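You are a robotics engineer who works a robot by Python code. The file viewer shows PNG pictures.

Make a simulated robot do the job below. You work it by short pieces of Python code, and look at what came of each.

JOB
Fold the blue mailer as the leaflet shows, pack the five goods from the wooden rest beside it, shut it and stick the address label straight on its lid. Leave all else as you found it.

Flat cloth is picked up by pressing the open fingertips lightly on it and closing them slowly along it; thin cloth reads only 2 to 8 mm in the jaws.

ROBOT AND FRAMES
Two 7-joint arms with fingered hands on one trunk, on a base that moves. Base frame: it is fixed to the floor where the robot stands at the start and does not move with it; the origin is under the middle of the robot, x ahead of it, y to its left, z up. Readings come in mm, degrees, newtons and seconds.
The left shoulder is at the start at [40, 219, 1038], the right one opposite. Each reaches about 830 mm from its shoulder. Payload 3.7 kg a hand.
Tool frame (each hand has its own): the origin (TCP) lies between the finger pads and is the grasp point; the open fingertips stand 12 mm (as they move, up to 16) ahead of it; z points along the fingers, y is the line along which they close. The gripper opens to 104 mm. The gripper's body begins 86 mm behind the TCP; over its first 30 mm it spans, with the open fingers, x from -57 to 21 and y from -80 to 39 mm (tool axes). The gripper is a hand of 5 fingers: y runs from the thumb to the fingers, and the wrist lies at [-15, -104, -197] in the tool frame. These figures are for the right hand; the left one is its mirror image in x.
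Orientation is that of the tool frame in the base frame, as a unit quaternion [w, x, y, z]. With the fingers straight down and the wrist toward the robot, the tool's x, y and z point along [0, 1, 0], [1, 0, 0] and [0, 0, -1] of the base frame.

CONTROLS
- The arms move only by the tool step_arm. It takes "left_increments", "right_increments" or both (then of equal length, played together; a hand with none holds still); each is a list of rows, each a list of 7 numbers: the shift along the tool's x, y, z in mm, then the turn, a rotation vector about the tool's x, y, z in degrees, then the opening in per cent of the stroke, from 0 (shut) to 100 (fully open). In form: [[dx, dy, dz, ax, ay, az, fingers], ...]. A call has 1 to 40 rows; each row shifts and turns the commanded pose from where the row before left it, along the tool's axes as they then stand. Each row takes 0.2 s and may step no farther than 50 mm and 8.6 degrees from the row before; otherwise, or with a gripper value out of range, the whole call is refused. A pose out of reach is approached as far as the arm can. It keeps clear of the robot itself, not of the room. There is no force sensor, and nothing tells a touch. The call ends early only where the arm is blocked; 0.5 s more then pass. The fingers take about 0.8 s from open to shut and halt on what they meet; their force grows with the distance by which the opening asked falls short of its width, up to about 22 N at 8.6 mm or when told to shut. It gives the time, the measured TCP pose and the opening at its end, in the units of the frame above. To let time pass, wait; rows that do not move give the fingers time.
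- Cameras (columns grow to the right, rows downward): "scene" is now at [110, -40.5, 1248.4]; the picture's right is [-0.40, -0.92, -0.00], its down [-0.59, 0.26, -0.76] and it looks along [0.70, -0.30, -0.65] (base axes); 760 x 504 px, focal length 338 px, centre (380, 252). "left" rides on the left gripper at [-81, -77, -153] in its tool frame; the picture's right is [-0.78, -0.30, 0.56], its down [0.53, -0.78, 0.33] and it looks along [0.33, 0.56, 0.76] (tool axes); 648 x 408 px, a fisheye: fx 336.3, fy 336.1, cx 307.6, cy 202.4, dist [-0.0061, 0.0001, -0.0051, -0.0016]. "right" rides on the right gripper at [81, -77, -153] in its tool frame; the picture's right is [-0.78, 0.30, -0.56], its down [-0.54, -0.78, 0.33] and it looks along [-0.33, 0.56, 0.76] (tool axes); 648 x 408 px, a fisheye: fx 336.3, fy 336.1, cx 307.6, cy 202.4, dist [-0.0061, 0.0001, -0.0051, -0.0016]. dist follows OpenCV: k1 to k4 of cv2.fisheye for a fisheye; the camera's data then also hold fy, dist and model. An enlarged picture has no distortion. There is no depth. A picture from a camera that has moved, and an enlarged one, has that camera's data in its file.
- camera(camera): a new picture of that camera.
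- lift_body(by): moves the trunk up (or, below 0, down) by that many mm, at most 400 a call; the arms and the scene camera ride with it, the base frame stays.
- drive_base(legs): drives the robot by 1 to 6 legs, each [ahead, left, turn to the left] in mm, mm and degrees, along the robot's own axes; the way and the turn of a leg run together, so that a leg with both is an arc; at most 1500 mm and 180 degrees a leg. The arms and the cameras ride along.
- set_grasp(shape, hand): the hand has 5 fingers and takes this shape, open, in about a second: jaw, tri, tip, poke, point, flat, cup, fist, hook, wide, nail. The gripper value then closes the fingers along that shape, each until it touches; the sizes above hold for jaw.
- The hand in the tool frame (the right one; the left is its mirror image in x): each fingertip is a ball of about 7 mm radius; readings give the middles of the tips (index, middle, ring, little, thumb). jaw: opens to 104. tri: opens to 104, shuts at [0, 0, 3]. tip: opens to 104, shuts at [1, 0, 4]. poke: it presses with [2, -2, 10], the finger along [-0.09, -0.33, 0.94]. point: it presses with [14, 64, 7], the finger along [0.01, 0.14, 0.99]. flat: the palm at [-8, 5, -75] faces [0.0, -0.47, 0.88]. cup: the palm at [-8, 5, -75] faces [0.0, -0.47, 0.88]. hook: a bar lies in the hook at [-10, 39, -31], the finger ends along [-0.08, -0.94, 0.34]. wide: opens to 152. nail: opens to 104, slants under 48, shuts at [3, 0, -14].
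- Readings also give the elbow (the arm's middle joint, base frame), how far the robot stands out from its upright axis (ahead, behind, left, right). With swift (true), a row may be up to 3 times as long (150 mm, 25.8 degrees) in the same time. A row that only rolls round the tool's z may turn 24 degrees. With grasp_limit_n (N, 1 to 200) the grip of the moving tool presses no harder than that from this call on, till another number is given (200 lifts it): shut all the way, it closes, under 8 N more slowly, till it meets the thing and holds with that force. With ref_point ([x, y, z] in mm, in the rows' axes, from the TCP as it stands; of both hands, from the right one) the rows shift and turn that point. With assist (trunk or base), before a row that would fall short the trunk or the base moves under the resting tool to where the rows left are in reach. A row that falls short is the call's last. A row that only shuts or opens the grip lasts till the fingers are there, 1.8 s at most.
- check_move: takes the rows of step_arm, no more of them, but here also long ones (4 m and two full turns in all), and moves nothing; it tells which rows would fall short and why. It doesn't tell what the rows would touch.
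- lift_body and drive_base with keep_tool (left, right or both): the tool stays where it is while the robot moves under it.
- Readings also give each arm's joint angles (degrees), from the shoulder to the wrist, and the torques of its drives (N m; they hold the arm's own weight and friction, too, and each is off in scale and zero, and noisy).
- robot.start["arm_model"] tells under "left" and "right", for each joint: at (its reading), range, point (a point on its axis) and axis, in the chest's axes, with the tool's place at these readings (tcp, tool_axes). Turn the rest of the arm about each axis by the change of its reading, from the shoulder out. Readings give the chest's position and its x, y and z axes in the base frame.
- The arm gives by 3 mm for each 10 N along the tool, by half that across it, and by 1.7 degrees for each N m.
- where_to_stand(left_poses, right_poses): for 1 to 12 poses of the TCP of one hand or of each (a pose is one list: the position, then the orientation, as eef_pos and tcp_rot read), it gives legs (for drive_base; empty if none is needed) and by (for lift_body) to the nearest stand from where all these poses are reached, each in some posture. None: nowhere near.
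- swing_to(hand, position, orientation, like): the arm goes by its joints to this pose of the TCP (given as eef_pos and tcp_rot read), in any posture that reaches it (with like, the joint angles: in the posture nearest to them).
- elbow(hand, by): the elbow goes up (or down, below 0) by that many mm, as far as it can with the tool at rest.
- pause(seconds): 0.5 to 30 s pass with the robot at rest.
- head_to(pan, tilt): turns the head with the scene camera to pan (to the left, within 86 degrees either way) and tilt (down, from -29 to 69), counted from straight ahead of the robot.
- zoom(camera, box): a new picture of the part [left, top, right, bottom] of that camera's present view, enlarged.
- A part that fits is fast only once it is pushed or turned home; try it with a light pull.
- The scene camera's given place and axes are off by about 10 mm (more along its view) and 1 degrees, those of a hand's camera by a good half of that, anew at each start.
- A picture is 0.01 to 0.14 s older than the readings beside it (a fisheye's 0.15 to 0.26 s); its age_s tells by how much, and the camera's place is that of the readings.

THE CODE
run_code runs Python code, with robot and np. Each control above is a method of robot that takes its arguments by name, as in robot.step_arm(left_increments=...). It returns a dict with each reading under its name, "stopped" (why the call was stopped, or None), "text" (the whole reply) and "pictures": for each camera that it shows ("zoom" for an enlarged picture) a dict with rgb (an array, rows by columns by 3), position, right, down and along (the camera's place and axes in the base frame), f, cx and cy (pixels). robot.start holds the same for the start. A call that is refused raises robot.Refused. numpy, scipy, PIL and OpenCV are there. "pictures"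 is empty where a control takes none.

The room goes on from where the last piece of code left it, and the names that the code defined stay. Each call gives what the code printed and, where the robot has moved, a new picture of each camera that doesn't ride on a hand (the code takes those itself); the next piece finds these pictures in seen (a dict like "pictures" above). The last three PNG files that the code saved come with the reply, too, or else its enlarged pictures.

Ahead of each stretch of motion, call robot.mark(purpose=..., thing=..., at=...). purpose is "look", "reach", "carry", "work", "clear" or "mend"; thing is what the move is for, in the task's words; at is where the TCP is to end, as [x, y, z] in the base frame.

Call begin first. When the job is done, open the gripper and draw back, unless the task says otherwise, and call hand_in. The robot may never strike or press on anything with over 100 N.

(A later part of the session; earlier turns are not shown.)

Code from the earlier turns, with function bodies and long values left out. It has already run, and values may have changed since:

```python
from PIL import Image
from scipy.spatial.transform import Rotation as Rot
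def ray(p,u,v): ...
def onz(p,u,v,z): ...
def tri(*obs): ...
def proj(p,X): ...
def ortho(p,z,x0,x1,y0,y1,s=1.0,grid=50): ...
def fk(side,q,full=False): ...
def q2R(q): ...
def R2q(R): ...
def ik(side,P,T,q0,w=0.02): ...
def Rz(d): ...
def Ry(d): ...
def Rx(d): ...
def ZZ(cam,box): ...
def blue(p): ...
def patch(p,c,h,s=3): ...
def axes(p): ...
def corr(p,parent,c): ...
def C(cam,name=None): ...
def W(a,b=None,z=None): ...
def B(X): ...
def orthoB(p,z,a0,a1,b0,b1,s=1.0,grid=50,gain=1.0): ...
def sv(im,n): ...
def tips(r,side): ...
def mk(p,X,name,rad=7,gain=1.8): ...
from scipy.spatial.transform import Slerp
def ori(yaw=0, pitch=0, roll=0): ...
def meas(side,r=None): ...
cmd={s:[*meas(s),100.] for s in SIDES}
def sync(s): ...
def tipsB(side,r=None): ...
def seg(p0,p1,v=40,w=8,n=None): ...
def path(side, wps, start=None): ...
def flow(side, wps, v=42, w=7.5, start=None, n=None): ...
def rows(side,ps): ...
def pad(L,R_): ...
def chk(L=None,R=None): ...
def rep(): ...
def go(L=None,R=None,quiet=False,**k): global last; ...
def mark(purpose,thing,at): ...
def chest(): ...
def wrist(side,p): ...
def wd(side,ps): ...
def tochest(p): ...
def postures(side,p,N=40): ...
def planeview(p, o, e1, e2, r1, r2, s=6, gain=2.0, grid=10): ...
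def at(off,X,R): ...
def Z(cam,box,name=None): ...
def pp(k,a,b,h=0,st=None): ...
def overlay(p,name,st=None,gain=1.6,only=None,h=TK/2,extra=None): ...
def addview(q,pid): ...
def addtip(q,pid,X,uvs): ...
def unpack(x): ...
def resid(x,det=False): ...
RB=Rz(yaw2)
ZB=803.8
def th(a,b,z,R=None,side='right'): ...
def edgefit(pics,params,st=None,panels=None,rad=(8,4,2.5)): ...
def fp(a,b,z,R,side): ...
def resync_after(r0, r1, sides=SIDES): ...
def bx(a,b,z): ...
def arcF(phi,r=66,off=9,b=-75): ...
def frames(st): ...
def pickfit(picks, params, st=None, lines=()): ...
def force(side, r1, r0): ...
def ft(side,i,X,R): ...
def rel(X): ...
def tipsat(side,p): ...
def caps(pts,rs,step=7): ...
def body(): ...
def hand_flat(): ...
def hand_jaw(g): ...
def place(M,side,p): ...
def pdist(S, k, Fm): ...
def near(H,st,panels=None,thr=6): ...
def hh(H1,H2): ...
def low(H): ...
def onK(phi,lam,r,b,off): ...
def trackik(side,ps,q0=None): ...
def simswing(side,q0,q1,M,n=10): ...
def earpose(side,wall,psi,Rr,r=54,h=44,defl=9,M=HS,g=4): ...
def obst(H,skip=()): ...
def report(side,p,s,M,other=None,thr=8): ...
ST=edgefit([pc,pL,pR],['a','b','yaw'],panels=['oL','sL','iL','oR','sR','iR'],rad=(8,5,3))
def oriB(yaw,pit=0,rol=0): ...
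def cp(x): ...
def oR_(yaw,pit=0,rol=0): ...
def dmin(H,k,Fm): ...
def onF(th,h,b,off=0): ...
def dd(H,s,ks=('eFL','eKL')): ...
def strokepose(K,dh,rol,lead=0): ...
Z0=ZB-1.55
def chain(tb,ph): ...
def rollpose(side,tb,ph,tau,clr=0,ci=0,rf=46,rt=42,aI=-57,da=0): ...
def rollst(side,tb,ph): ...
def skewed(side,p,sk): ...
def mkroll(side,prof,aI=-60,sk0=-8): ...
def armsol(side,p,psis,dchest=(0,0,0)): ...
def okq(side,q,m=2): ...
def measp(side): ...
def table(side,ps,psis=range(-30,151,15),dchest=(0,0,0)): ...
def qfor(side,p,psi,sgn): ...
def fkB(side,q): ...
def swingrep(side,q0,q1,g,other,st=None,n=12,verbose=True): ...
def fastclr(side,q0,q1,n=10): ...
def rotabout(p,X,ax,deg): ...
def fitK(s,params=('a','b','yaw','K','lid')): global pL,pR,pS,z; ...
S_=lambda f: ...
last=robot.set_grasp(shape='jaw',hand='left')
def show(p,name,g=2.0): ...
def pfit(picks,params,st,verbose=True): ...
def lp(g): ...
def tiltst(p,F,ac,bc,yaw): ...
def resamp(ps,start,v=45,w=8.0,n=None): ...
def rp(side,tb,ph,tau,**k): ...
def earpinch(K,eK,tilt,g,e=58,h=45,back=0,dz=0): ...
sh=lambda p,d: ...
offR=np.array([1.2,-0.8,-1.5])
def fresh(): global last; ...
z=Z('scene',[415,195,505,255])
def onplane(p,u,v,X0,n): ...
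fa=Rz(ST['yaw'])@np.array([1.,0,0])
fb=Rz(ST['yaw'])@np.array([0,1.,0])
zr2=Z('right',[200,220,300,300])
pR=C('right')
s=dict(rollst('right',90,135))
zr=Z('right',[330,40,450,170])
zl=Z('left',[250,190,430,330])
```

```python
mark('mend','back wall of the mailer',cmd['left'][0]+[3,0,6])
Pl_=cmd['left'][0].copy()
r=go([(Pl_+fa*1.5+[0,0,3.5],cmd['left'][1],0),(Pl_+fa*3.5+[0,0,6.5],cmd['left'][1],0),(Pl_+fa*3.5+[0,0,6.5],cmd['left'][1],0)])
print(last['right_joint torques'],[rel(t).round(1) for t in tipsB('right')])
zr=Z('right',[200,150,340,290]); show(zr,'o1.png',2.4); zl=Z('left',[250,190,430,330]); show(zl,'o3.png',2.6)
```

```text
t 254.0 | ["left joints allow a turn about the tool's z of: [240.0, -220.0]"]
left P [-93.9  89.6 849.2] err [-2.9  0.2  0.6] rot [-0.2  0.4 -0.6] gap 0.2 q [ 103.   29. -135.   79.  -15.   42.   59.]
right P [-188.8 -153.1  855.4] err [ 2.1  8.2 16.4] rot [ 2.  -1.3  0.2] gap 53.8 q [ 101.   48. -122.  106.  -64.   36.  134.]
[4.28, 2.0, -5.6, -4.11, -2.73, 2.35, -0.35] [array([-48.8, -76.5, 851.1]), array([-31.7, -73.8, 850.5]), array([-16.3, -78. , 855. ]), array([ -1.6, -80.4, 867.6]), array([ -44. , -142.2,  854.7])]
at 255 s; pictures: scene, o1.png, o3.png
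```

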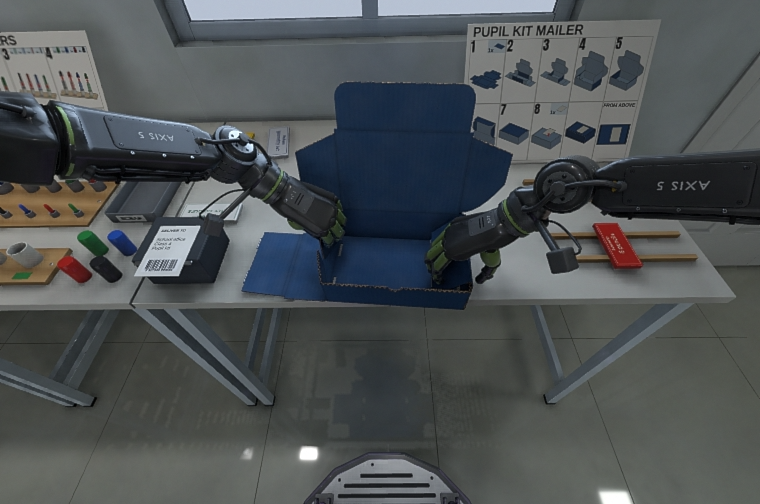

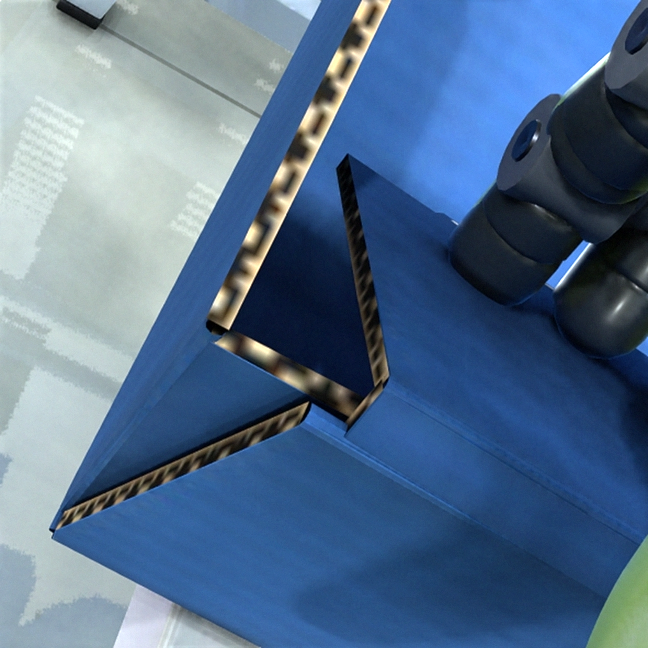

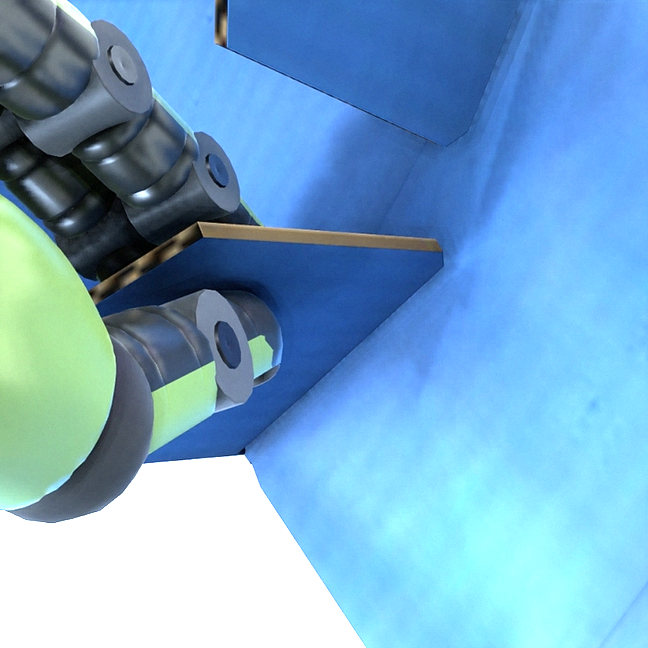

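```python
ST.update(a=-131,b=-47.5,yaw=-5.8,F=79,K=88)
fa=Rz(ST['yaw'])@np.array([1.,0,0]); fb=Rz(ST['yaw'])@np.array([0,1.,0])
Rr=[sh(rp('right',90,ph,ta,rf=47,rt=42,clr=0.5,aI=-62),offR) for ph,ta in ((160,90),(145,90),(130,88),(116,85),(104,82))]
Rr=[(p[0],p[1],max(p[2],52)) for p in Rr]
print([rel(p[0]).round(0) for p in Rr],[round(p[2]) for p in Rr])
mark('mend','right inner panel of the mailer',Rr[-1][0])
r=go(None,resamp(Rr,cmd['right'],w=7.5))
print(last['right_joint torques'],[rel(t).round(1) for t in tipsB('right')])
zr=Z('right',[200,150,340,290]); show(zr,'o1.png',2.4)
pS=C('scene'); pL=C('left'); pR=C('right'); zz_=Z('scene',[230,30,630,330])
s=dict(rollst('right',90,104)); s.update(F=79,eFL=72)
s=edgefit([pS,pL,pR,zz_],['a','b','yaw','K','lid','F','eFL'],st=s,panels=['base','K','lid','tuck','dR','oL','sL','iL','F','eFL'],rad=(8,5,2.5))
overlay(pR,'o2.png',s); overlay(zz_,'o3.png',s)
```

```text
[array([ -44., -113.,  842.]), array([ -44., -109.,  846.]), array([ -45., -106.,  851.]), array([ -45., -104.,  857.]), array([ -46., -104.,  862.])] [52, 52, 52, 53, 59]
t 257.0 | ["right joints allow a turn about the tool's z of: [190.0, -250.0]"]
left P [-90.9  88.2 851.8] err [ 0.1 -1.2  3.2] rot [-0.3  0.3 -0. ] gap 0.2 q [ 104.   30. -135.   80.  -15.   42.   59.]
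right P [-189.1 -143.9  865.1] err [-1.8  2.5  2.9] rot [ 0.1 -0.2  0.3] gap 61.6 q [ 58.  64. -85. 103. -20.  34.  73.]
[9.29, 4.39, 4.25, 2.29, 0.58, 0.16, -0.02] [array([-53.8, -67.7, 883.9]), array([-37.2, -69.6, 885.8]), array([-21.5, -72.5, 890.7]), array([ -8.8, -80.2, 903.5]), array([ -48.1, -131.9,  839.5])]
{'a': -126.6, 'b': -40.9, 'yaw': -3.2, 'K': 93.3, 'lid': -25.0, 'F': 78.3, 'eFL': 68.1} [52, 25, 25, 77] res 0.55
at 257 s; pictures: scene, o1.png, o2.png, o3.png
```

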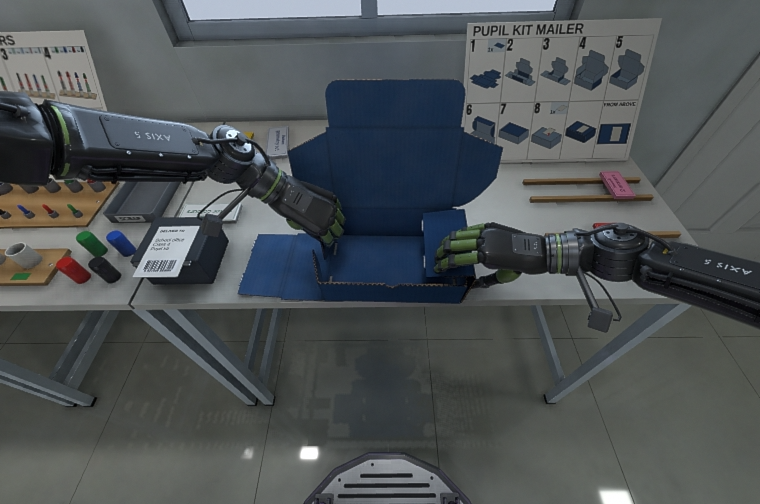

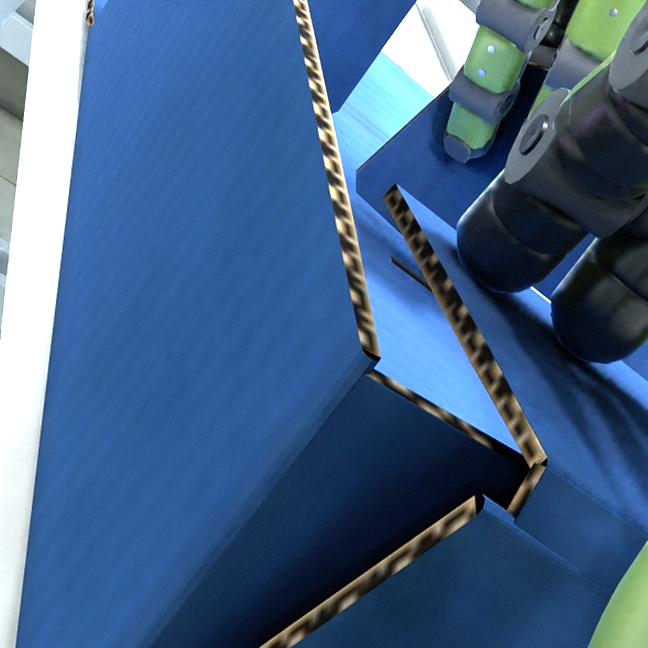

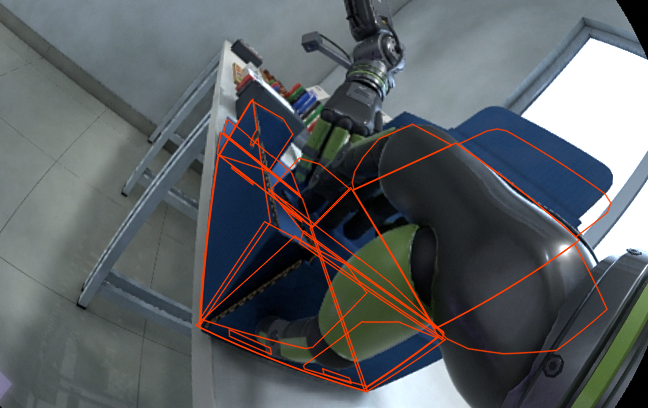

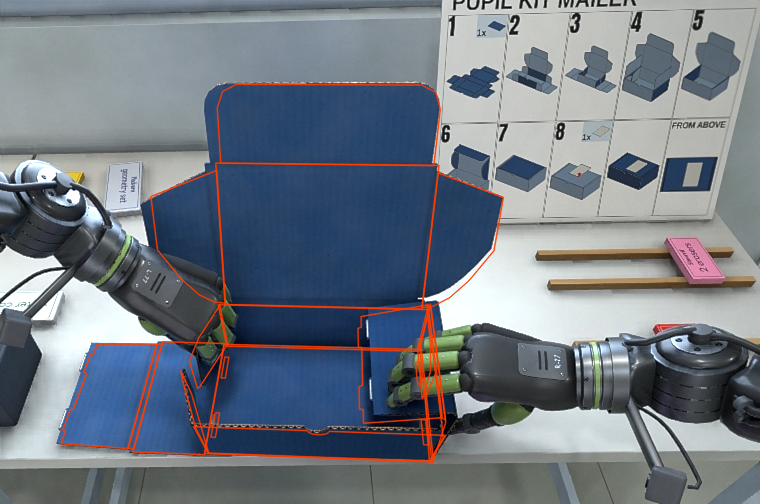

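```python
show(zz_,'o1.png',1.8); zr0=Z('right',[170,80,470,408]); show(zr0,'o2.png',2.2); show(pL,'o3.png',2)
```

```text
at 257 s; pictures: o1.png, o2.png, o3.png
```

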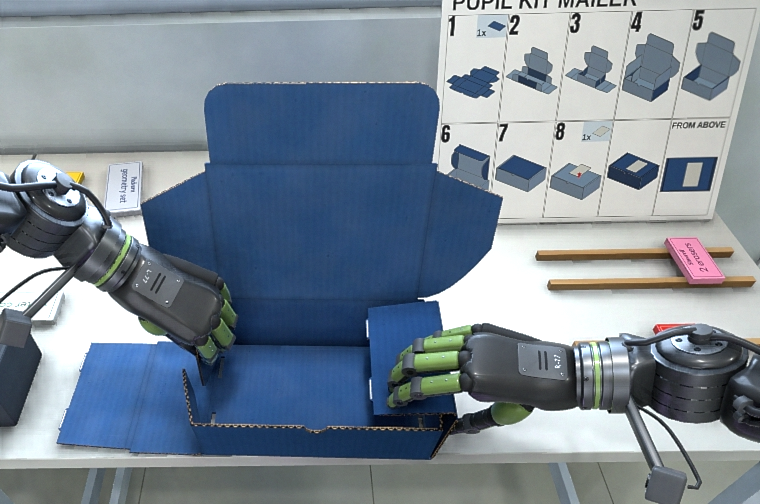

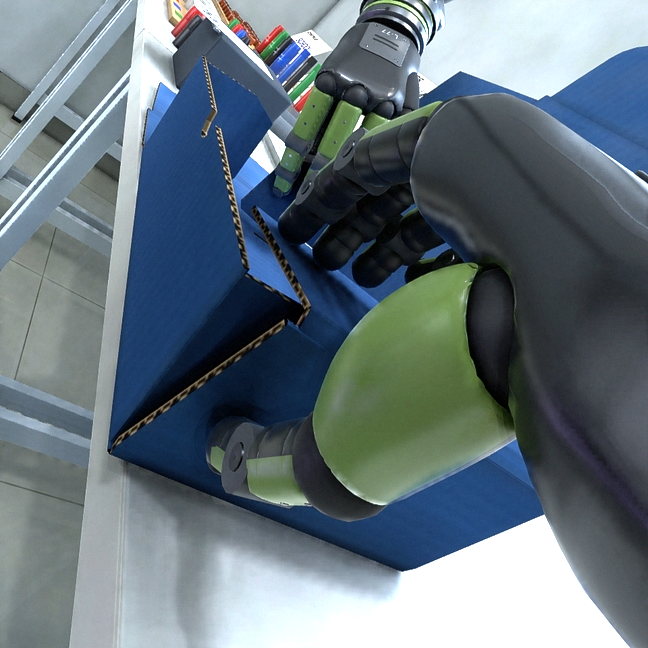

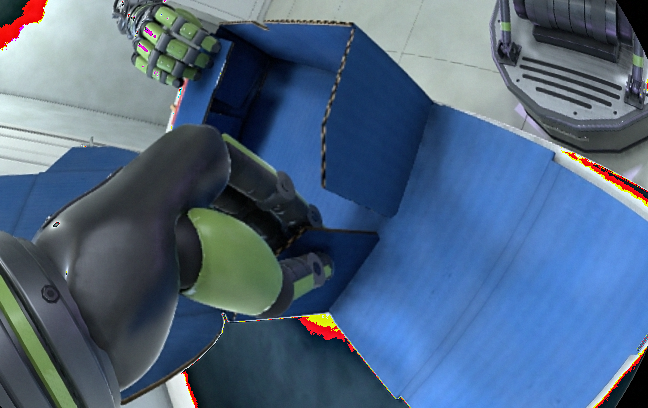

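```python
def show(p,name,g=2.0): Image.fromarray(np.clip(p['rgb'].astype(float)*g,0,255).astype(np.uint8)).save(name)
picks=[(zz_,'iL',-73.6,284.7,58,443),(zz_,'iL',73.6,284.7,91,344),(zz_,'base',-79.2,-121,432,458),(zz_,'F',-157.3,-120.4,442,429),(zz_,'F',-157.3,120.4,192,422),(zz_,'iR',73.6,-284.7,368,308),(zz_,'iR',-73.6,-284.7,374,415),(zz_,'iR',76.4,-208.5,436,302),(zz_,'oR',-80.5,-202,455,418),
(zz_,'lid',310.5,111.8,207,164),(zz_,'lid',310.5,-111.8,438,165),(zz_,'dR',280.5,-180.1,501,196),(zz_,'K',156.3,-111.8,419,297),
(zr0,'base',-79.2,-122,109,450),(zr0,'base',80,-124,403,569),(zr0,'F',-157.3,-120.4,246,270),(zr0,'F',-157.3,120.4,205,58),(zr0,'oR',-80.5,-202,286,324),(zr0,'iR',-76.4,-208.5,308,308),(zr0,'iR',-73.6,-284.7,254,208),
(pL,'base',79.2,123,331,313),(pL,'base',-79.2,122,434,102),(pL,'F',-157.3,120.4,354,24),(pL,'F',-157.3,-120.4,221,24),(pL,'oL',-80.5,202,554,151),(pL,'oL',80.5,202,400,400),(pL,'eFL',-139.6,194.9,324,187),(pL,'eKL',85.3,194.9,378,232)]
s=dict(s); s.update(K=87,lid=-10,oR=78,sR=35,iR=80)
s=pfit(picks,['a','b','yaw','rol','dz','F','K','lid','oR','sR','iR','eFL','eKL'],s)
overlay(zz_,'o1.png',s); overlay(zr0,'o2.png',s,gain=2)
```

```text
{'a': -123.5, 'b': -37.5, 'yaw': -2.1, 'rol': 0.6, 'dz': -0.5, 'F': 80.6, 'K': 85.5, 'lid': -6.4, 'oR': 81.8, 'sR': 31.2, 'iR': 75.7, 'eFL': 71.8, 'eKL': 80.0} [-0.  2.  2.  1. -4.  1.  1.  1.  0.  2. -0.  1.  0. -0. -1. -2.  1.  1.  2. -0. -1.  1. -0.  0. -4.  3.  1. -1. -0. -0.  0.  0. -0. -4.  0. -1.  1.  0.  0.
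 -1. -0.  1.  0.  2. -2.  0. -2.  1. -1.  1. -2. -2. -0.  0. -2.  1.]
at 257 s; pictures: o1.png, o2.png
```

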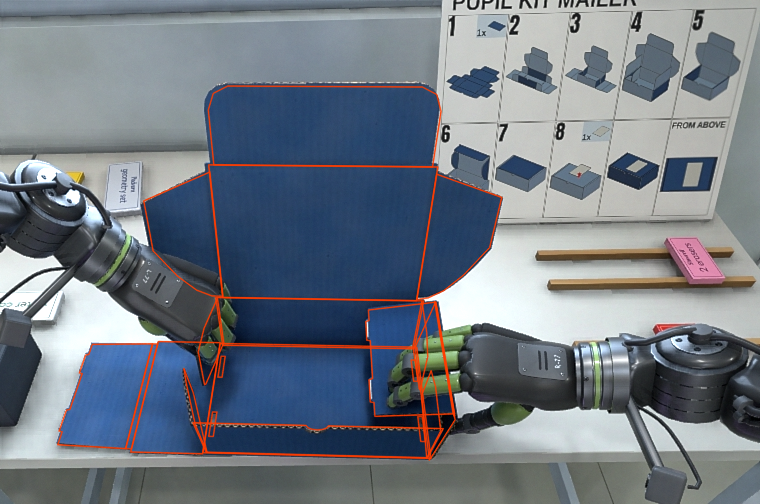

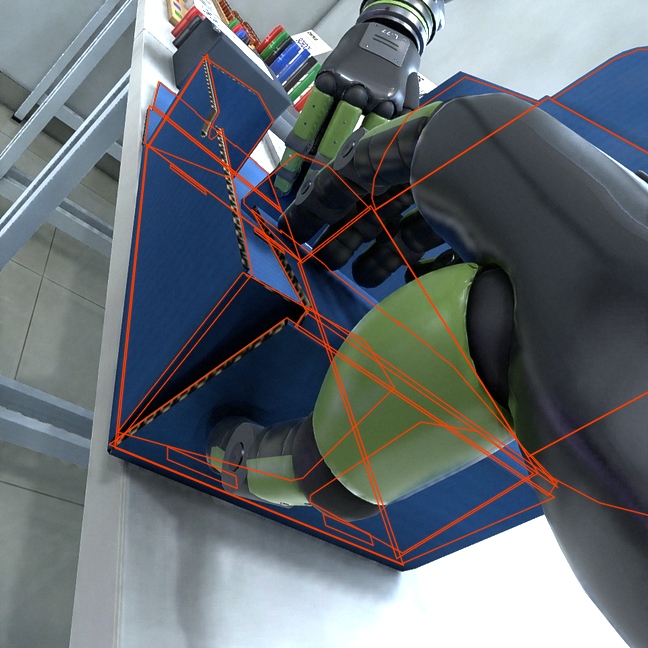

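```python
ST.update(a=-123.5,b=-37.5,yaw=-2.1,F=80.5,K=80,lid=-8,oR=82,sR=31,iR=76,eFL=72,eKL=74,eKR=90,eFR=88,rol=0,dz=0,pit=0)
fa=Rz(ST['yaw'])@np.array([1.,0,0]); fb=Rz(ST['yaw'])@np.array([0,1.,0])
print([rel(t).round(1) for t in tipsB('right')])
RW=oriB(9,10,0)
Pw=bx(-27,117,ZB+140)
Pc,Rc=cmd['left'][:2]; sl=Slerp([0,1],Rot.from_matrix([Rc,RW])); print(np.degrees(Rot.from_matrix(Rc.T@RW).magnitude()))
Lw=[(Pc+[-8,2,55],Rc,45),(bx(0,132,ZB+125),sl(0.35).as_matrix(),70),(Pw,RW,100)]
Lr=flow('left',Lw,v=40,w=8.3,start=(Pc+[0,0,2],Rc,45))
HRnow=place(hand_jaw(59),'right',measp('right'))
for p in Lr:
    H=place(hand_jaw(p[2]),'left',p); print(rel(p[0]).round(0),[x[:3] for x in near(H,ST,thr=14)],np.round(wd('left',[p])),round(hh(H,HRnow)[0]))
chk([(Pc+[0,0,2],Rc,45)]+Lr+[(Pw+[0,0,-70],RW,100)])
```

```text
[array([-65.2, -74.3, 883.9]), array([-48.7, -77.4, 885.8]), array([-33.3, -81.2, 890.7]), array([-21.1, -89.8, 903.5]), array([ -63.7, -138.8,  839.5])]
122.1981775309191
[ 22. 129. 894.] [] [482.] 160
[ 17. 130. 909.] [] [468.] 163
[ 13. 131. 916.] [] [451.] 163
[  9. 131. 921.] [] [433.] 162
[  6. 132. 924.] [] [416.] 161
[  3. 132. 927.] [] [399.] 161
[ -0. 132. 929.] [] [383.] 162
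[ -3. 132. 931.] [] [367.] 165
[ -7. 131. 934.] [] [353.] 168
[ -9. 130. 936.] [] [340.] 172
[-12. 129. 938.] [] [329.] 176
[-15. 128. 939.] [] [320.] 180
[-18. 126. 941.] [] [314.] 185
[-20. 124. 942.] [] [311.] 190
[-23. 122. 943.] [] [311.] 182
[-25. 120. 944.] [] [313.] 173
[-27. 117. 944.] [] [319.] 166
check 19 : left hand would fall short: row 14, 15, 16, 17, 18, 19 (row 14: joint 5, 7 at its end (1 is at the shoulder); short by 3.0 mm and 4.0 degrees; another posture of the arm reaches the last pose; with assist the robot looks for a place from which the rows are in reach)
left fingertips at the last pose, as now bent (base frame): [[498.0, -332.0, 872.0], [494.0, -316.0, 873.0], [491.0, -298.0, 877.0], [491.0, -283.0, 887.0], [484.0, -328.0, 872.0]]
at 257 s; pictures: scene
```

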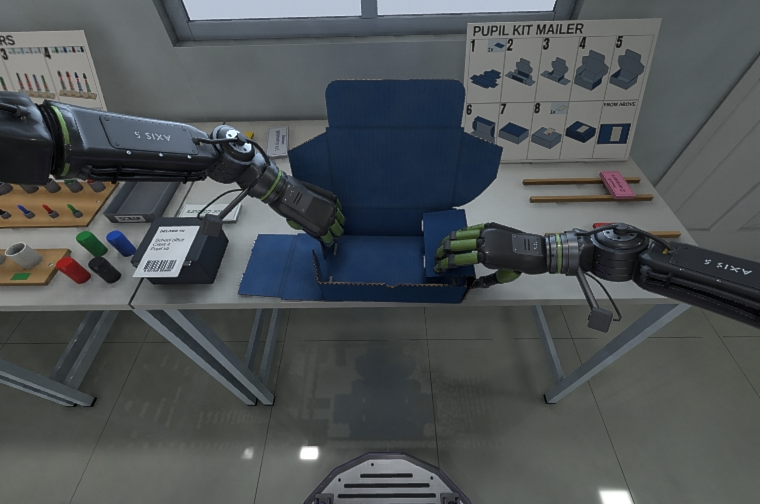

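```python
import io,contextlib
def chkq(L=None,R=None):
    b=io.StringIO()
    with contextlib.redirect_stdout(b): chk(L,R)
    return b.getvalue().split('\n')[0][:170]
cands=[]
for ti,mid in ((40,0.45),(35,0.45),(30,0.45),(45,0.45)):
    R1=earpinch(80,74,ti,45)[0][1]; s2_=Slerp([0,1],Rot.from_matrix([R1,RW]))
    Lw=[(Pc+[-14,2,48],Slerp([0,1],Rot.from_matrix([Rc,R1]))(0.6).as_matrix(),45),(bx(5,140,ZB+112),R1,55),(bx(-20,110,ZB+128),s2_(0.55).as_matrix(),80),(Pw,RW,100)]
    Lr=flow('left',Lw,v=40,w=8.3,start=(Pc+[0,0,2],Rc,45))
    print(ti,len(Lr),chkq([(Pc+[0,0,2],Rc,45)]+Lr+[(Pw+[0,0,-70],RW,100)])); cands.append(Lr)
table('left',cands[0][::3]+[cands[0][-1]],psis=range(75,151,15))
print([ (x[0],x[1].round(0)) for x in armsol('left',measp('left'),range(90,150,10)) if okq('left',x[1]) and x[1][5]>0 and x[1][1]<95])
```

```text
40 17 check 19 : every row is in reach
35 16 check 18 : every row is in reach
30 16 check 18 : every row is in reach
45 18 check 20 : every row is in reach
0 - 75: 102 -59 -86 | 90: 115 -48 -90 | 105: 132 -39 -99 | 120: 154 -32 -114
0 + 75: -77 59 93 | 90: -64 48 89 | 105: -47 39 80 | 120: -25 32 65
1 - 75: 86 -42 -63 | 90: 94 -29 -63 | 105: 107 -16 -69 | 120: 159 -6 -114
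1 + 75: -93 42 116 | 90: -85 29 116 | 105: -72 16 110 | 120: -20 6 65
2 - 75: 51 -42 -11 | 90: 46 -32 2 | 105: 33 -23 25 | 120: 5 -18 61
2 + 75: -128 42 168 | 105: -147 23 -154
3 - 75: 29 -58 28 | 90: 26 -51 43 | 105: 20 -46 60 | 120: 12 -42 79
3 + 75: -150 58 -151 | 90: -153 51 -136 | 105: -159 46 -119
4 - 75: 24 -78 55 | 90: 26 -72 68 | 105: 27 -66 82 | 120: 26 -60 96 | 135: 23 -54 111
4 + 75: -155 78 -124 | 90: -153 72 -111 | 105: -152 66 -97 | 120: -153 59 -83 | 135: -156 54 -68
5 - 75: 28 -96 77 | 90: 34 -88 89 | 105: 39 -80 100 | 120: 42 -71 111 | 135: 44 -61 122
5 + 75: -151 96 -102 | 90: -145 88 -90 | 105: -140 80 -79 | 120: -137 71 -68 | 135: -135 61 -57
6 - 75: 31 -100 84 | 90: 38 -92 95 | 105: 44 -83 105 | 120: 48 -73 115 | 135: 51 -63 125
6 + 75: -148 100 -95 | 90: -141 92 -84 | 105: -135 83 -74 | 120: -131 73 -64 | 135: -128 63 -54
[(90, array([ 78.,  38., -90.,  79., -61.,  57.,  85.])), (100, array([  85.,   37., -103.,   79.,  -51.,   52.,   80.])), (110, array([  93.,   35., -115.,   79.,  -39.,   47.,   74.])), (120, array([  99.,   32., -126.,   79.,  -26.,   44.,   66.])), (130, array([ 104.,   28., -137.,   79.,  -12.,   42.,   57.]))]
at 257 s; pictures: scene
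```

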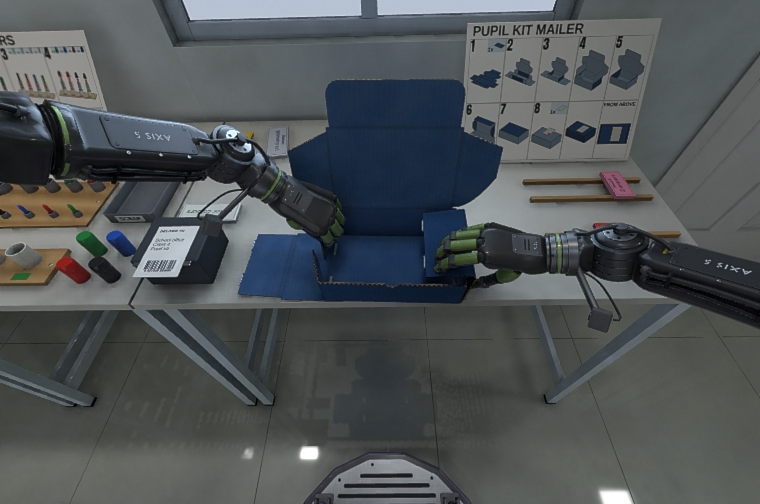

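```python
Lr=cands[1]
bad=[[x[:3] for x in near(place(hand_jaw(p[2]),'left',p),ST,thr=8)] for p in Lr]; print(bad)
if not any(bad[1:]):
    mark('mend','front and back wall of the mailer',Pw)
    r=go([(Pc+[0,0,2],Rc,45)]+Lr,quiet=True)
    last=robot.set_grasp(shape='wide',hand='left'); cmd['left'][2]=100
    r=go([tuple(cmd['left'])]) if last['left_finger_gap']<145 else rep()
    print(last['left_fingertips'],last['left_finger_gap']); print([rel(t).round(1) for t in tipsB('left')])
    pS=C('scene'); pL=C('left'); pR=C('right'); zz_=Z('scene',[230,30,630,330])
    overlay(zz_,'o1.png',ST); overlay(pL,'o2.png',ST); overlay(pR,'o3.png',ST)
```

```text
[[], [], [], [], [], [], [], [], [], [], [], [], [], [], [], []]
left P [-144.9   80.3  944.5] err [ 1.3 -0.1  0.7] rot [-0.2  0.3  0.1] gap 149.2 q [ 110.   31. -117.  125.   48.  -78.  111.]
right P [-188.  -145.   865.6] err [-0.6  1.4  3.4] rot [ 0.1 -0.2  0.2] gap 62.5 q [ 59.  64. -85. 103. -21.  34.  73.]
[[-6.0, 81.5, -14.3], [11.0, 80.0, -11.2], [27.6, 79.7, -13.1], [45.2, 74.5, -34.2], [-0.2, -82.2, -13.1]] 149.2
[array([ 52.2, 123.5, 972.3]), array([ 48.5, 140.1, 968.9]), array([ 45.3, 156.4, 970.7]), array([ 33.9, 172.5, 990.6]), array([-107.9,  103.5,  943.6])]
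at 262 s; pictures: scene, o1.png, o2.png, o3.png
```

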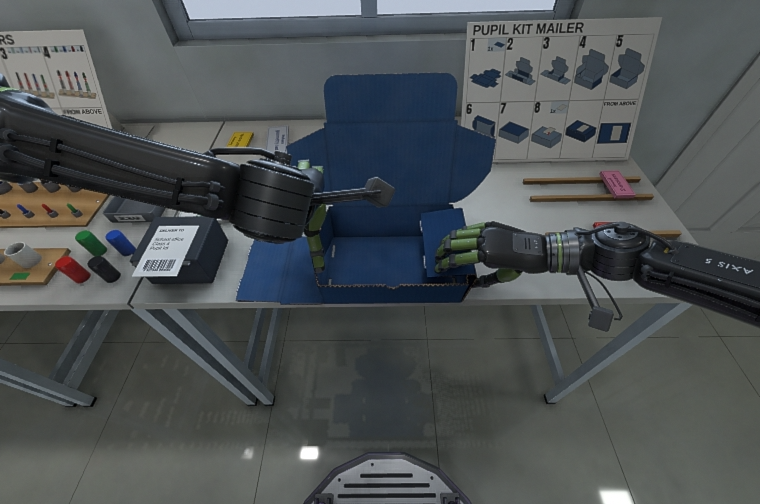

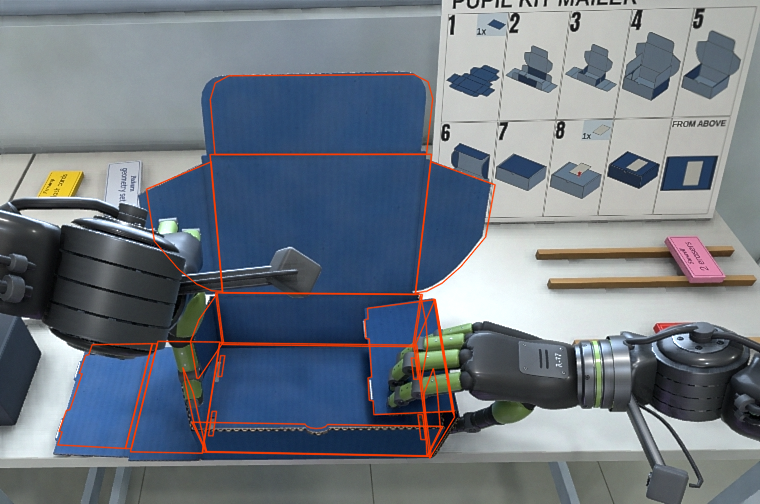

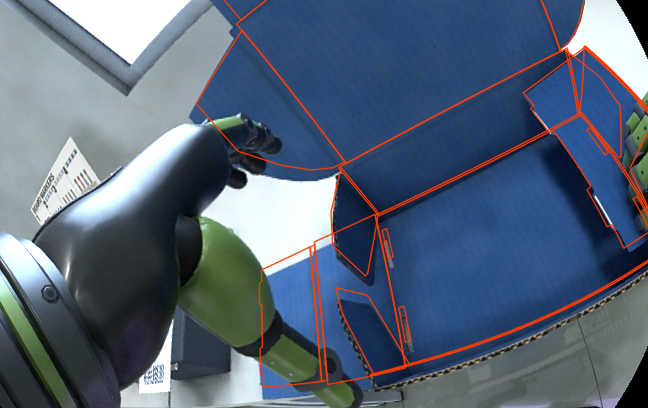

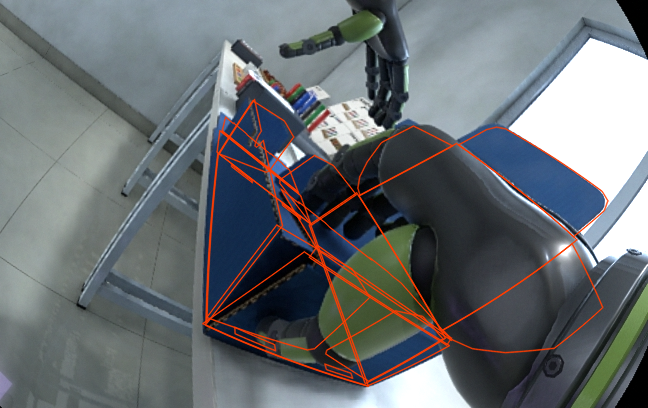

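```python
s=dict(ST); s.update(a=-126,b=-35,yaw=-1,dL=12)
for rad in ((8,5,2.5),(5,3,2)):
    s=edgefit([pS,pL,zz_],['a','b','yaw','K','lid','F','eFL','eKL','dL'],st=s,panels=['base','K','lid','tuck','dR','dL','oL','sL','iL','F','eFL','eKL'],rad=rad)
zl=Z('left',[280,140,460,400]); overlay(zl,'o1.png',s,gain=2.2); overlay(zz_,'o2.png',s); overlay(pR,'o3.png',s)
```

```text
{'a': -126.2, 'b': -35.4, 'yaw': -0.3, 'K': 79.0, 'lid': -7.1, 'F': 79.9, 'eFL': 75.3, 'eKL': 74.0, 'dL': 20.0} [135, 51, 157] res 0.85
{'a': -125.9, 'b': -35.6, 'yaw': -0.2, 'K': 79.1, 'lid': -7.0, 'F': 79.2, 'eFL': 75.4, 'eKL': 74.0, 'dL': 19.5} [115, 41, 144] res 0.75
at 262 s; pictures: o1.png, o2.png, o3.png
```

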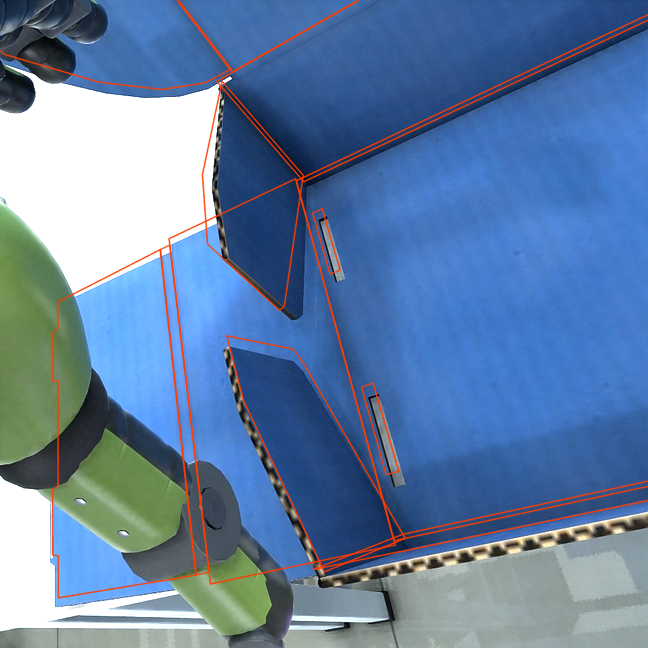

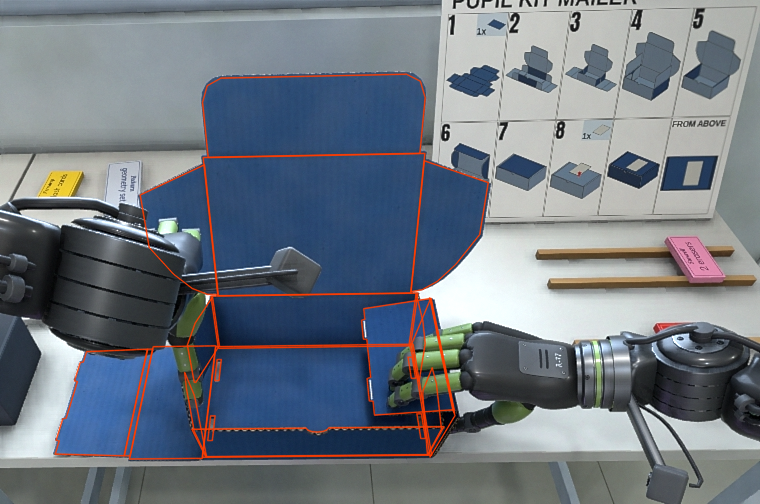

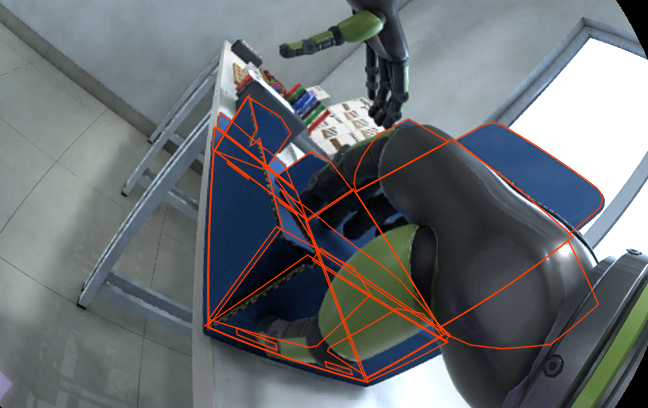

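```python
ST.update(a=-129,b=-37,yaw=-0.4,K=79,F=79.5,lid=-7,eFL=75,eKL=77,dL=18)
fa=Rz(ST['yaw'])@np.array([1.,0,0]); fb=Rz(ST['yaw'])@np.array([0,1.,0])
RW=oriB(7.5,9,0)
offL=np.array([-0.5,0.5,-1.0])
P1=bx(53,129.5,885.5)-RW@np.array([3.5,80.7,-12.7])+offL
print(rel(P1),rel(P1+RW@np.array([0,-82.2,-13.1])))
mark('mend','front and back wall of the mailer',P1)
r=go(resamp([(P1+[0,0,22],RW,100),(P1+[0,0,8],RW,100),(P1,RW,100)],cmd['left'],v=22))
print([rel(t).round(1) for t in tipsB('left')])
zl=Z('left',[200,60,480,408]); show(zl,'o1.png',2.2); zr=Z('right',[230,30,430,230]); show(zr,'o2.png',2.2)
```

```text
[-24.1 116.4 859.3] [-106.6  105.5  859.4]
t 263.1 | ["left joints allow a turn about the tool's z of: [70.0, -80.0]"]
left P [-153.3   76.7  866.5] err [-1.  -2.8  7.2] rot [-0.3  0.8 -0.2] gap 152.2 q [ 100.   28. -122.  122.   36.  -77.  117.]
right P [-190.9 -145.6  864.8] err [-3.6  0.8  2.6] rot [ 0.1 -0.3  0.1] gap 62.5 q [ 58.  64. -85. 103. -20.  34.  73.]
[array([ 54.3, 117.5, 893. ]), array([ 52.7, 135.1, 891.5]), array([ 50.6, 150.9, 894.4]), array([ 40.5, 168.8, 915.7]), array([-110. ,  104.3,  869.9])]
at 263 s; pictures: scene, o1.png, o2.png
```

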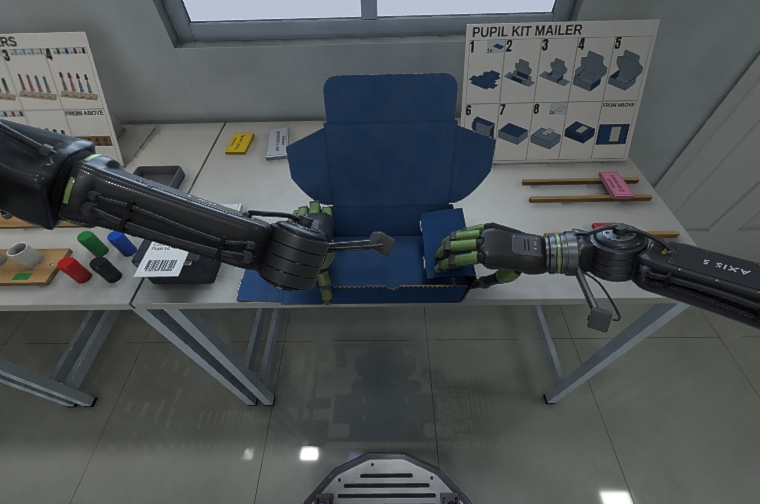

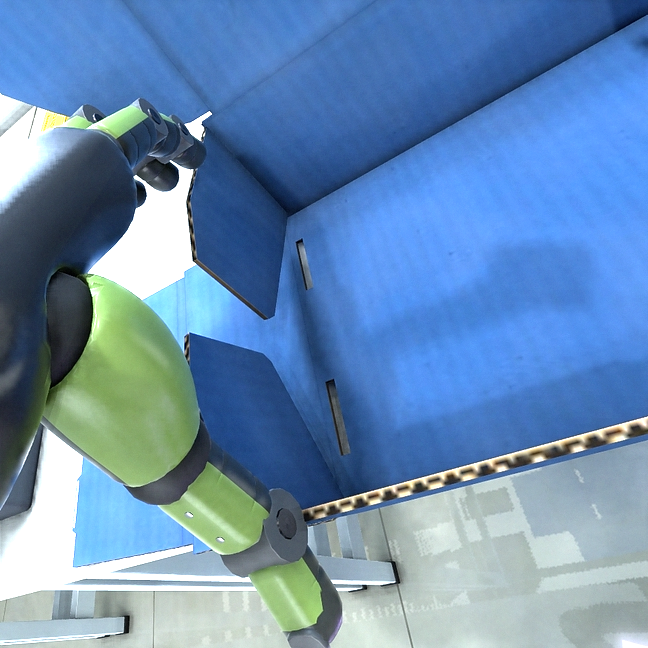

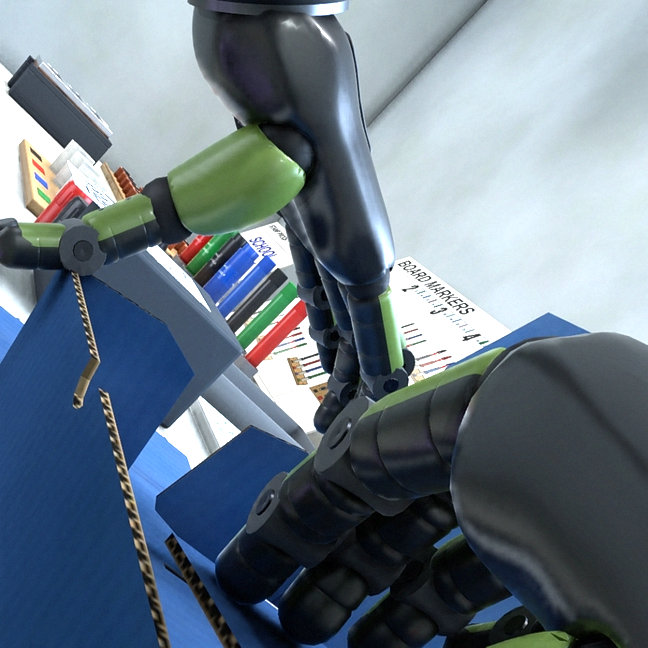

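```python
RW2=oriB(7.5,5.5,0)
P2=bx(42,131,876.5)-RW2@np.array([3.5,65,-1])+offL
print(rel(P2))
P1=cmd['left'][0].copy(); sl=Slerp([0,1],Rot.from_matrix([RW,RW2]))
Lr=[(P1+(P2-P1)*f,sl(min(1,f*1.3)).as_matrix(),100-20*f) for f in (0.25,0.5,0.75,1)]
mark('work','front and back wall of the mailer',P2)
r=go(Lr+[Lr[-1]])
print([rel(t).round(1) for t in tipsB('left')],last['left_fingertips'])
pS=C('scene'); pL=C('left'); pR=C('right'); zz_=Z('scene',[230,30,630,330])
s=dict(ST); s.update(F=87,K=87)
for rad in ((8,5,2.5),(5,3,2)):
    s=edgefit([pS,pL,zz_],['a','b','yaw','K','lid','F','eFL','eKL'],st=s,panels=['base','K','lid','tuck','dR','oL','sL','iL','F','eFL','eKL'],rad=rad)
zl=Z('left',[200,60,480,408]); overlay(zl,'o1.png',s,gain=2.2); zr=Z('right',[230,30,430,300]); show(zr,'o2.png',2.2); overlay(zz_,'o3.png',s)
```

```text
[-22.1 119.6 868.3]
t 264.4 | ["left joints allow a turn about the tool's z of: [60.0, -90.0]"]
left P [-149.8   82.4  870.1] err [ 0.4 -0.4  1.8] rot [-0.3 -0.1  0. ] gap 146.5 q [ 101.   30. -121.  121.   40.  -74.  114.]
right P [-189.6 -144.7  864.6] err [-2.3  1.7  2.4] rot [ 0.3 -0.2  0.1] gap 61.4 q [ 58.  64. -85. 103. -20.  34.  73.]
[array([ 54.7, 124. , 887.8]), array([ 53.9, 140.3, 887.9]), array([ 48.3, 156.6, 886.9]), array([ 39. , 171.8, 907.5]), array([-97.8, 108.3, 873.3])] [[-5.4, 77.7, -10.3], [10.9, 79.0, -10.3], [27.8, 75.6, -9.7], [44.0, 70.4, -31.0], [-0.9, -76.2, -10.6]]
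{'a': -124.8, 'b': -36.0, 'yaw': -1.4, 'K': 78.3, 'lid': -6.7, 'F': 81.1, 'eFL': 77.5, 'eKL': 77.0} [102, 35, 128] res 0.97
{'a': -124.6, 'b': -36.1, 'yaw': -1.4, 'K': 78.5, 'lid': -6.8, 'F': 81.0, 'eFL': 77.4, 'eKL': 77.0} [89, 26, 116] res 0.78
at 267 s; pictures: scene, o1.png, o2.png, o3.png
```

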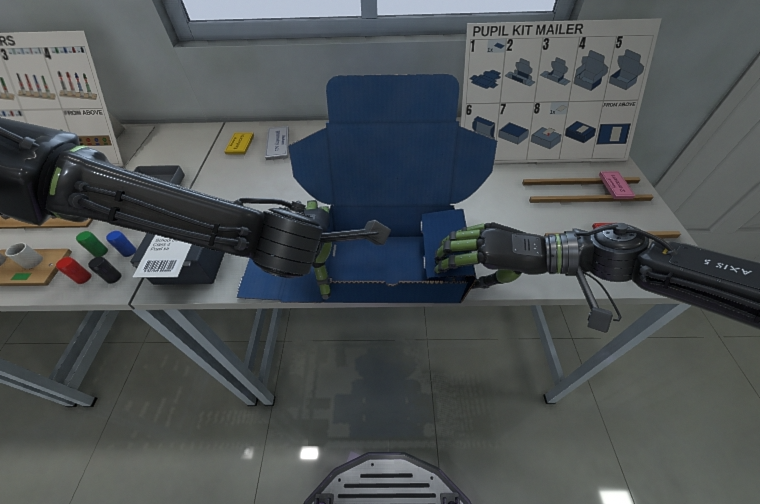

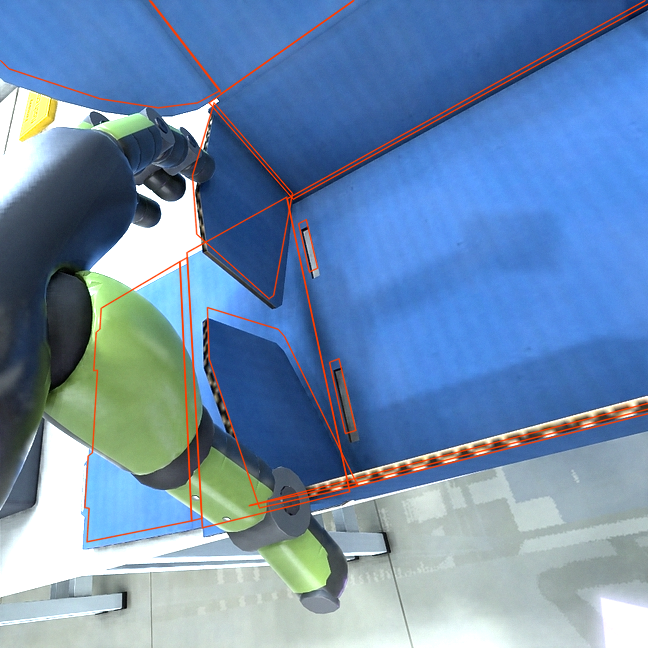

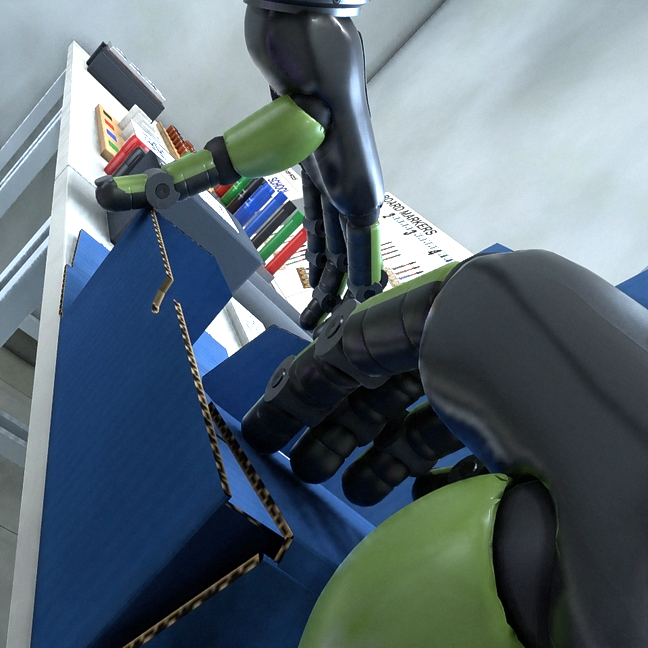

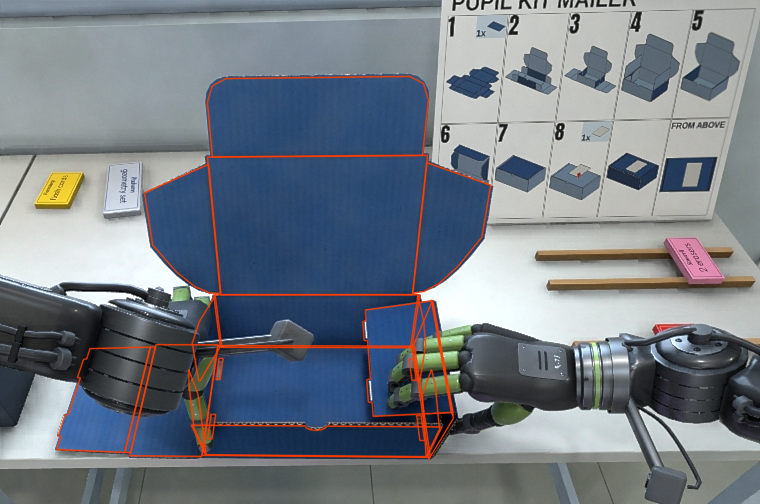

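```python
last=robot.pause(seconds=0.5); rep(); print(last['left_fingertips'],[rel(t).round(1) for t in tipsB('left')]); print(last['right_fingertips'])
zr=Z('right',[230,30,430,300]); show(zr,'o2.png',2.2); zl=Z('left',[200,60,480,408]); show(zl,'o1.png',2.2)
```

```text
left P [-150.    82.5  870.2] err [ 0.3 -0.3  1.9] rot [-0.3 -0.1  0. ] gap 146.5 q [ 101.   30. -121.  121.   40.  -74.  114.]
right P [-189.7 -144.6  864.4] err [-2.4  1.8  2.2] rot [ 0.3 -0.2  0.1] gap 60.9 q [ 58.  64. -85. 103. -20.  34.  73.]
[[-5.4, 77.7, -10.3], [10.9, 79.0, -10.3], [27.8, 75.6, -9.7], [44.0, 70.4, -31.0], [-0.9, -76.2, -10.6]] [array([ 54.6, 124. , 887.9]), array([ 53.7, 140.4, 888. ]), array([ 48.2, 156.7, 887. ]), array([ 38.9, 171.9, 907.6]), array([-97.9, 108.4, 873.4])]
[[5.9, 38.2, 3.2], [-10.7, 38.1, 3.8], [-27.0, 38.6, 0.4], [-41.7, 39.8, -12.6], [0.7, -39.4, 2.9]]
at 270 s; pictures: scene, o2.png, o1.png
```

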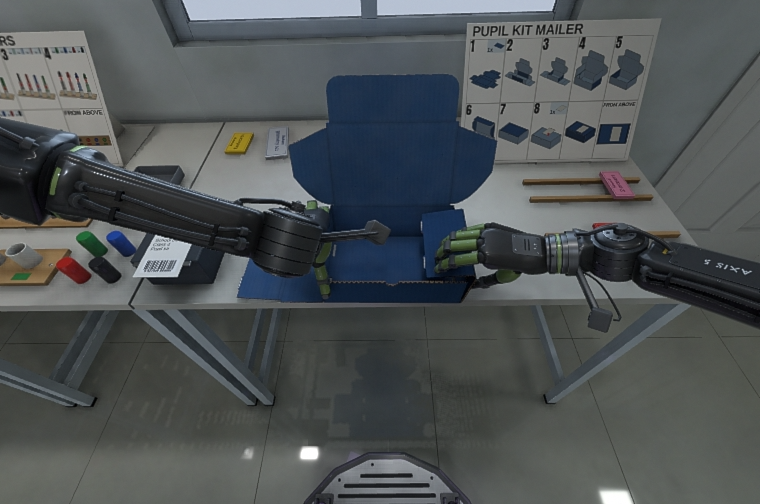

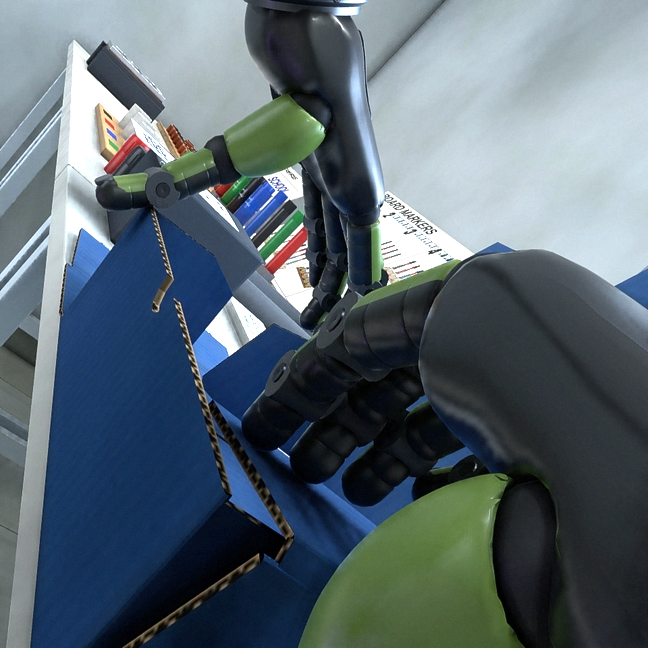

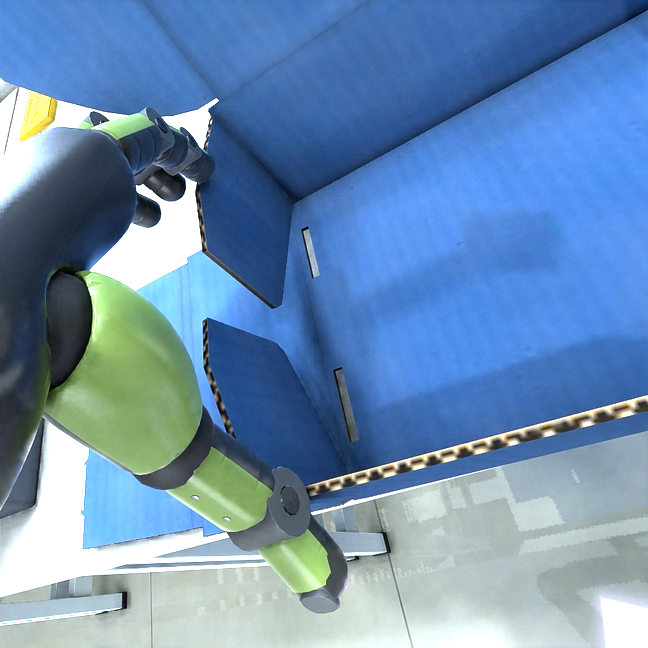

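```python
Pl_,Rl_=cmd['left'][:2]
mark('work','front and back wall of the mailer',Pl_)
r=go([(Pl_+[0,0,-1.5],Rl_,96),(Pl_+[0,0,-1.5],Rl_,88)])
print(last['left_fingertips'],[rel(t).round(1) for t in tipsB('left')])
```

```text
t 271.3 | ["left joints allow a turn about the tool's z of: [60.0, -90.0]"]
left P [-150.    82.9  868.7] err [0.2 0.1 1.9] rot [-0.3 -0.1  0. ] gap 141.1 q [ 101.   30. -122.  121.   40.  -74.  114.]
right P [-189.7 -144.7  864.3] err [-2.4  1.7  2.1] rot [ 0.3 -0.2  0.1] gap 60.9 q [ 58.  64. -85. 103. -20.  34.  73.]
[[-5.9, 74.3, -7.9], [11.1, 75.1, -8.7], [26.9, 72.6, -6.8], [42.5, 69.1, -27.9], [-0.4, -75.5, -7.9]] [array([ 51.5, 123.5, 883.7]), array([ 50. , 140.5, 884.5]), array([ 45.6, 155.8, 882.3]), array([ 38.1, 170.7, 902.9]), array([-97.1, 109.4, 869.3])]
at 271 s; pictures: scene
```

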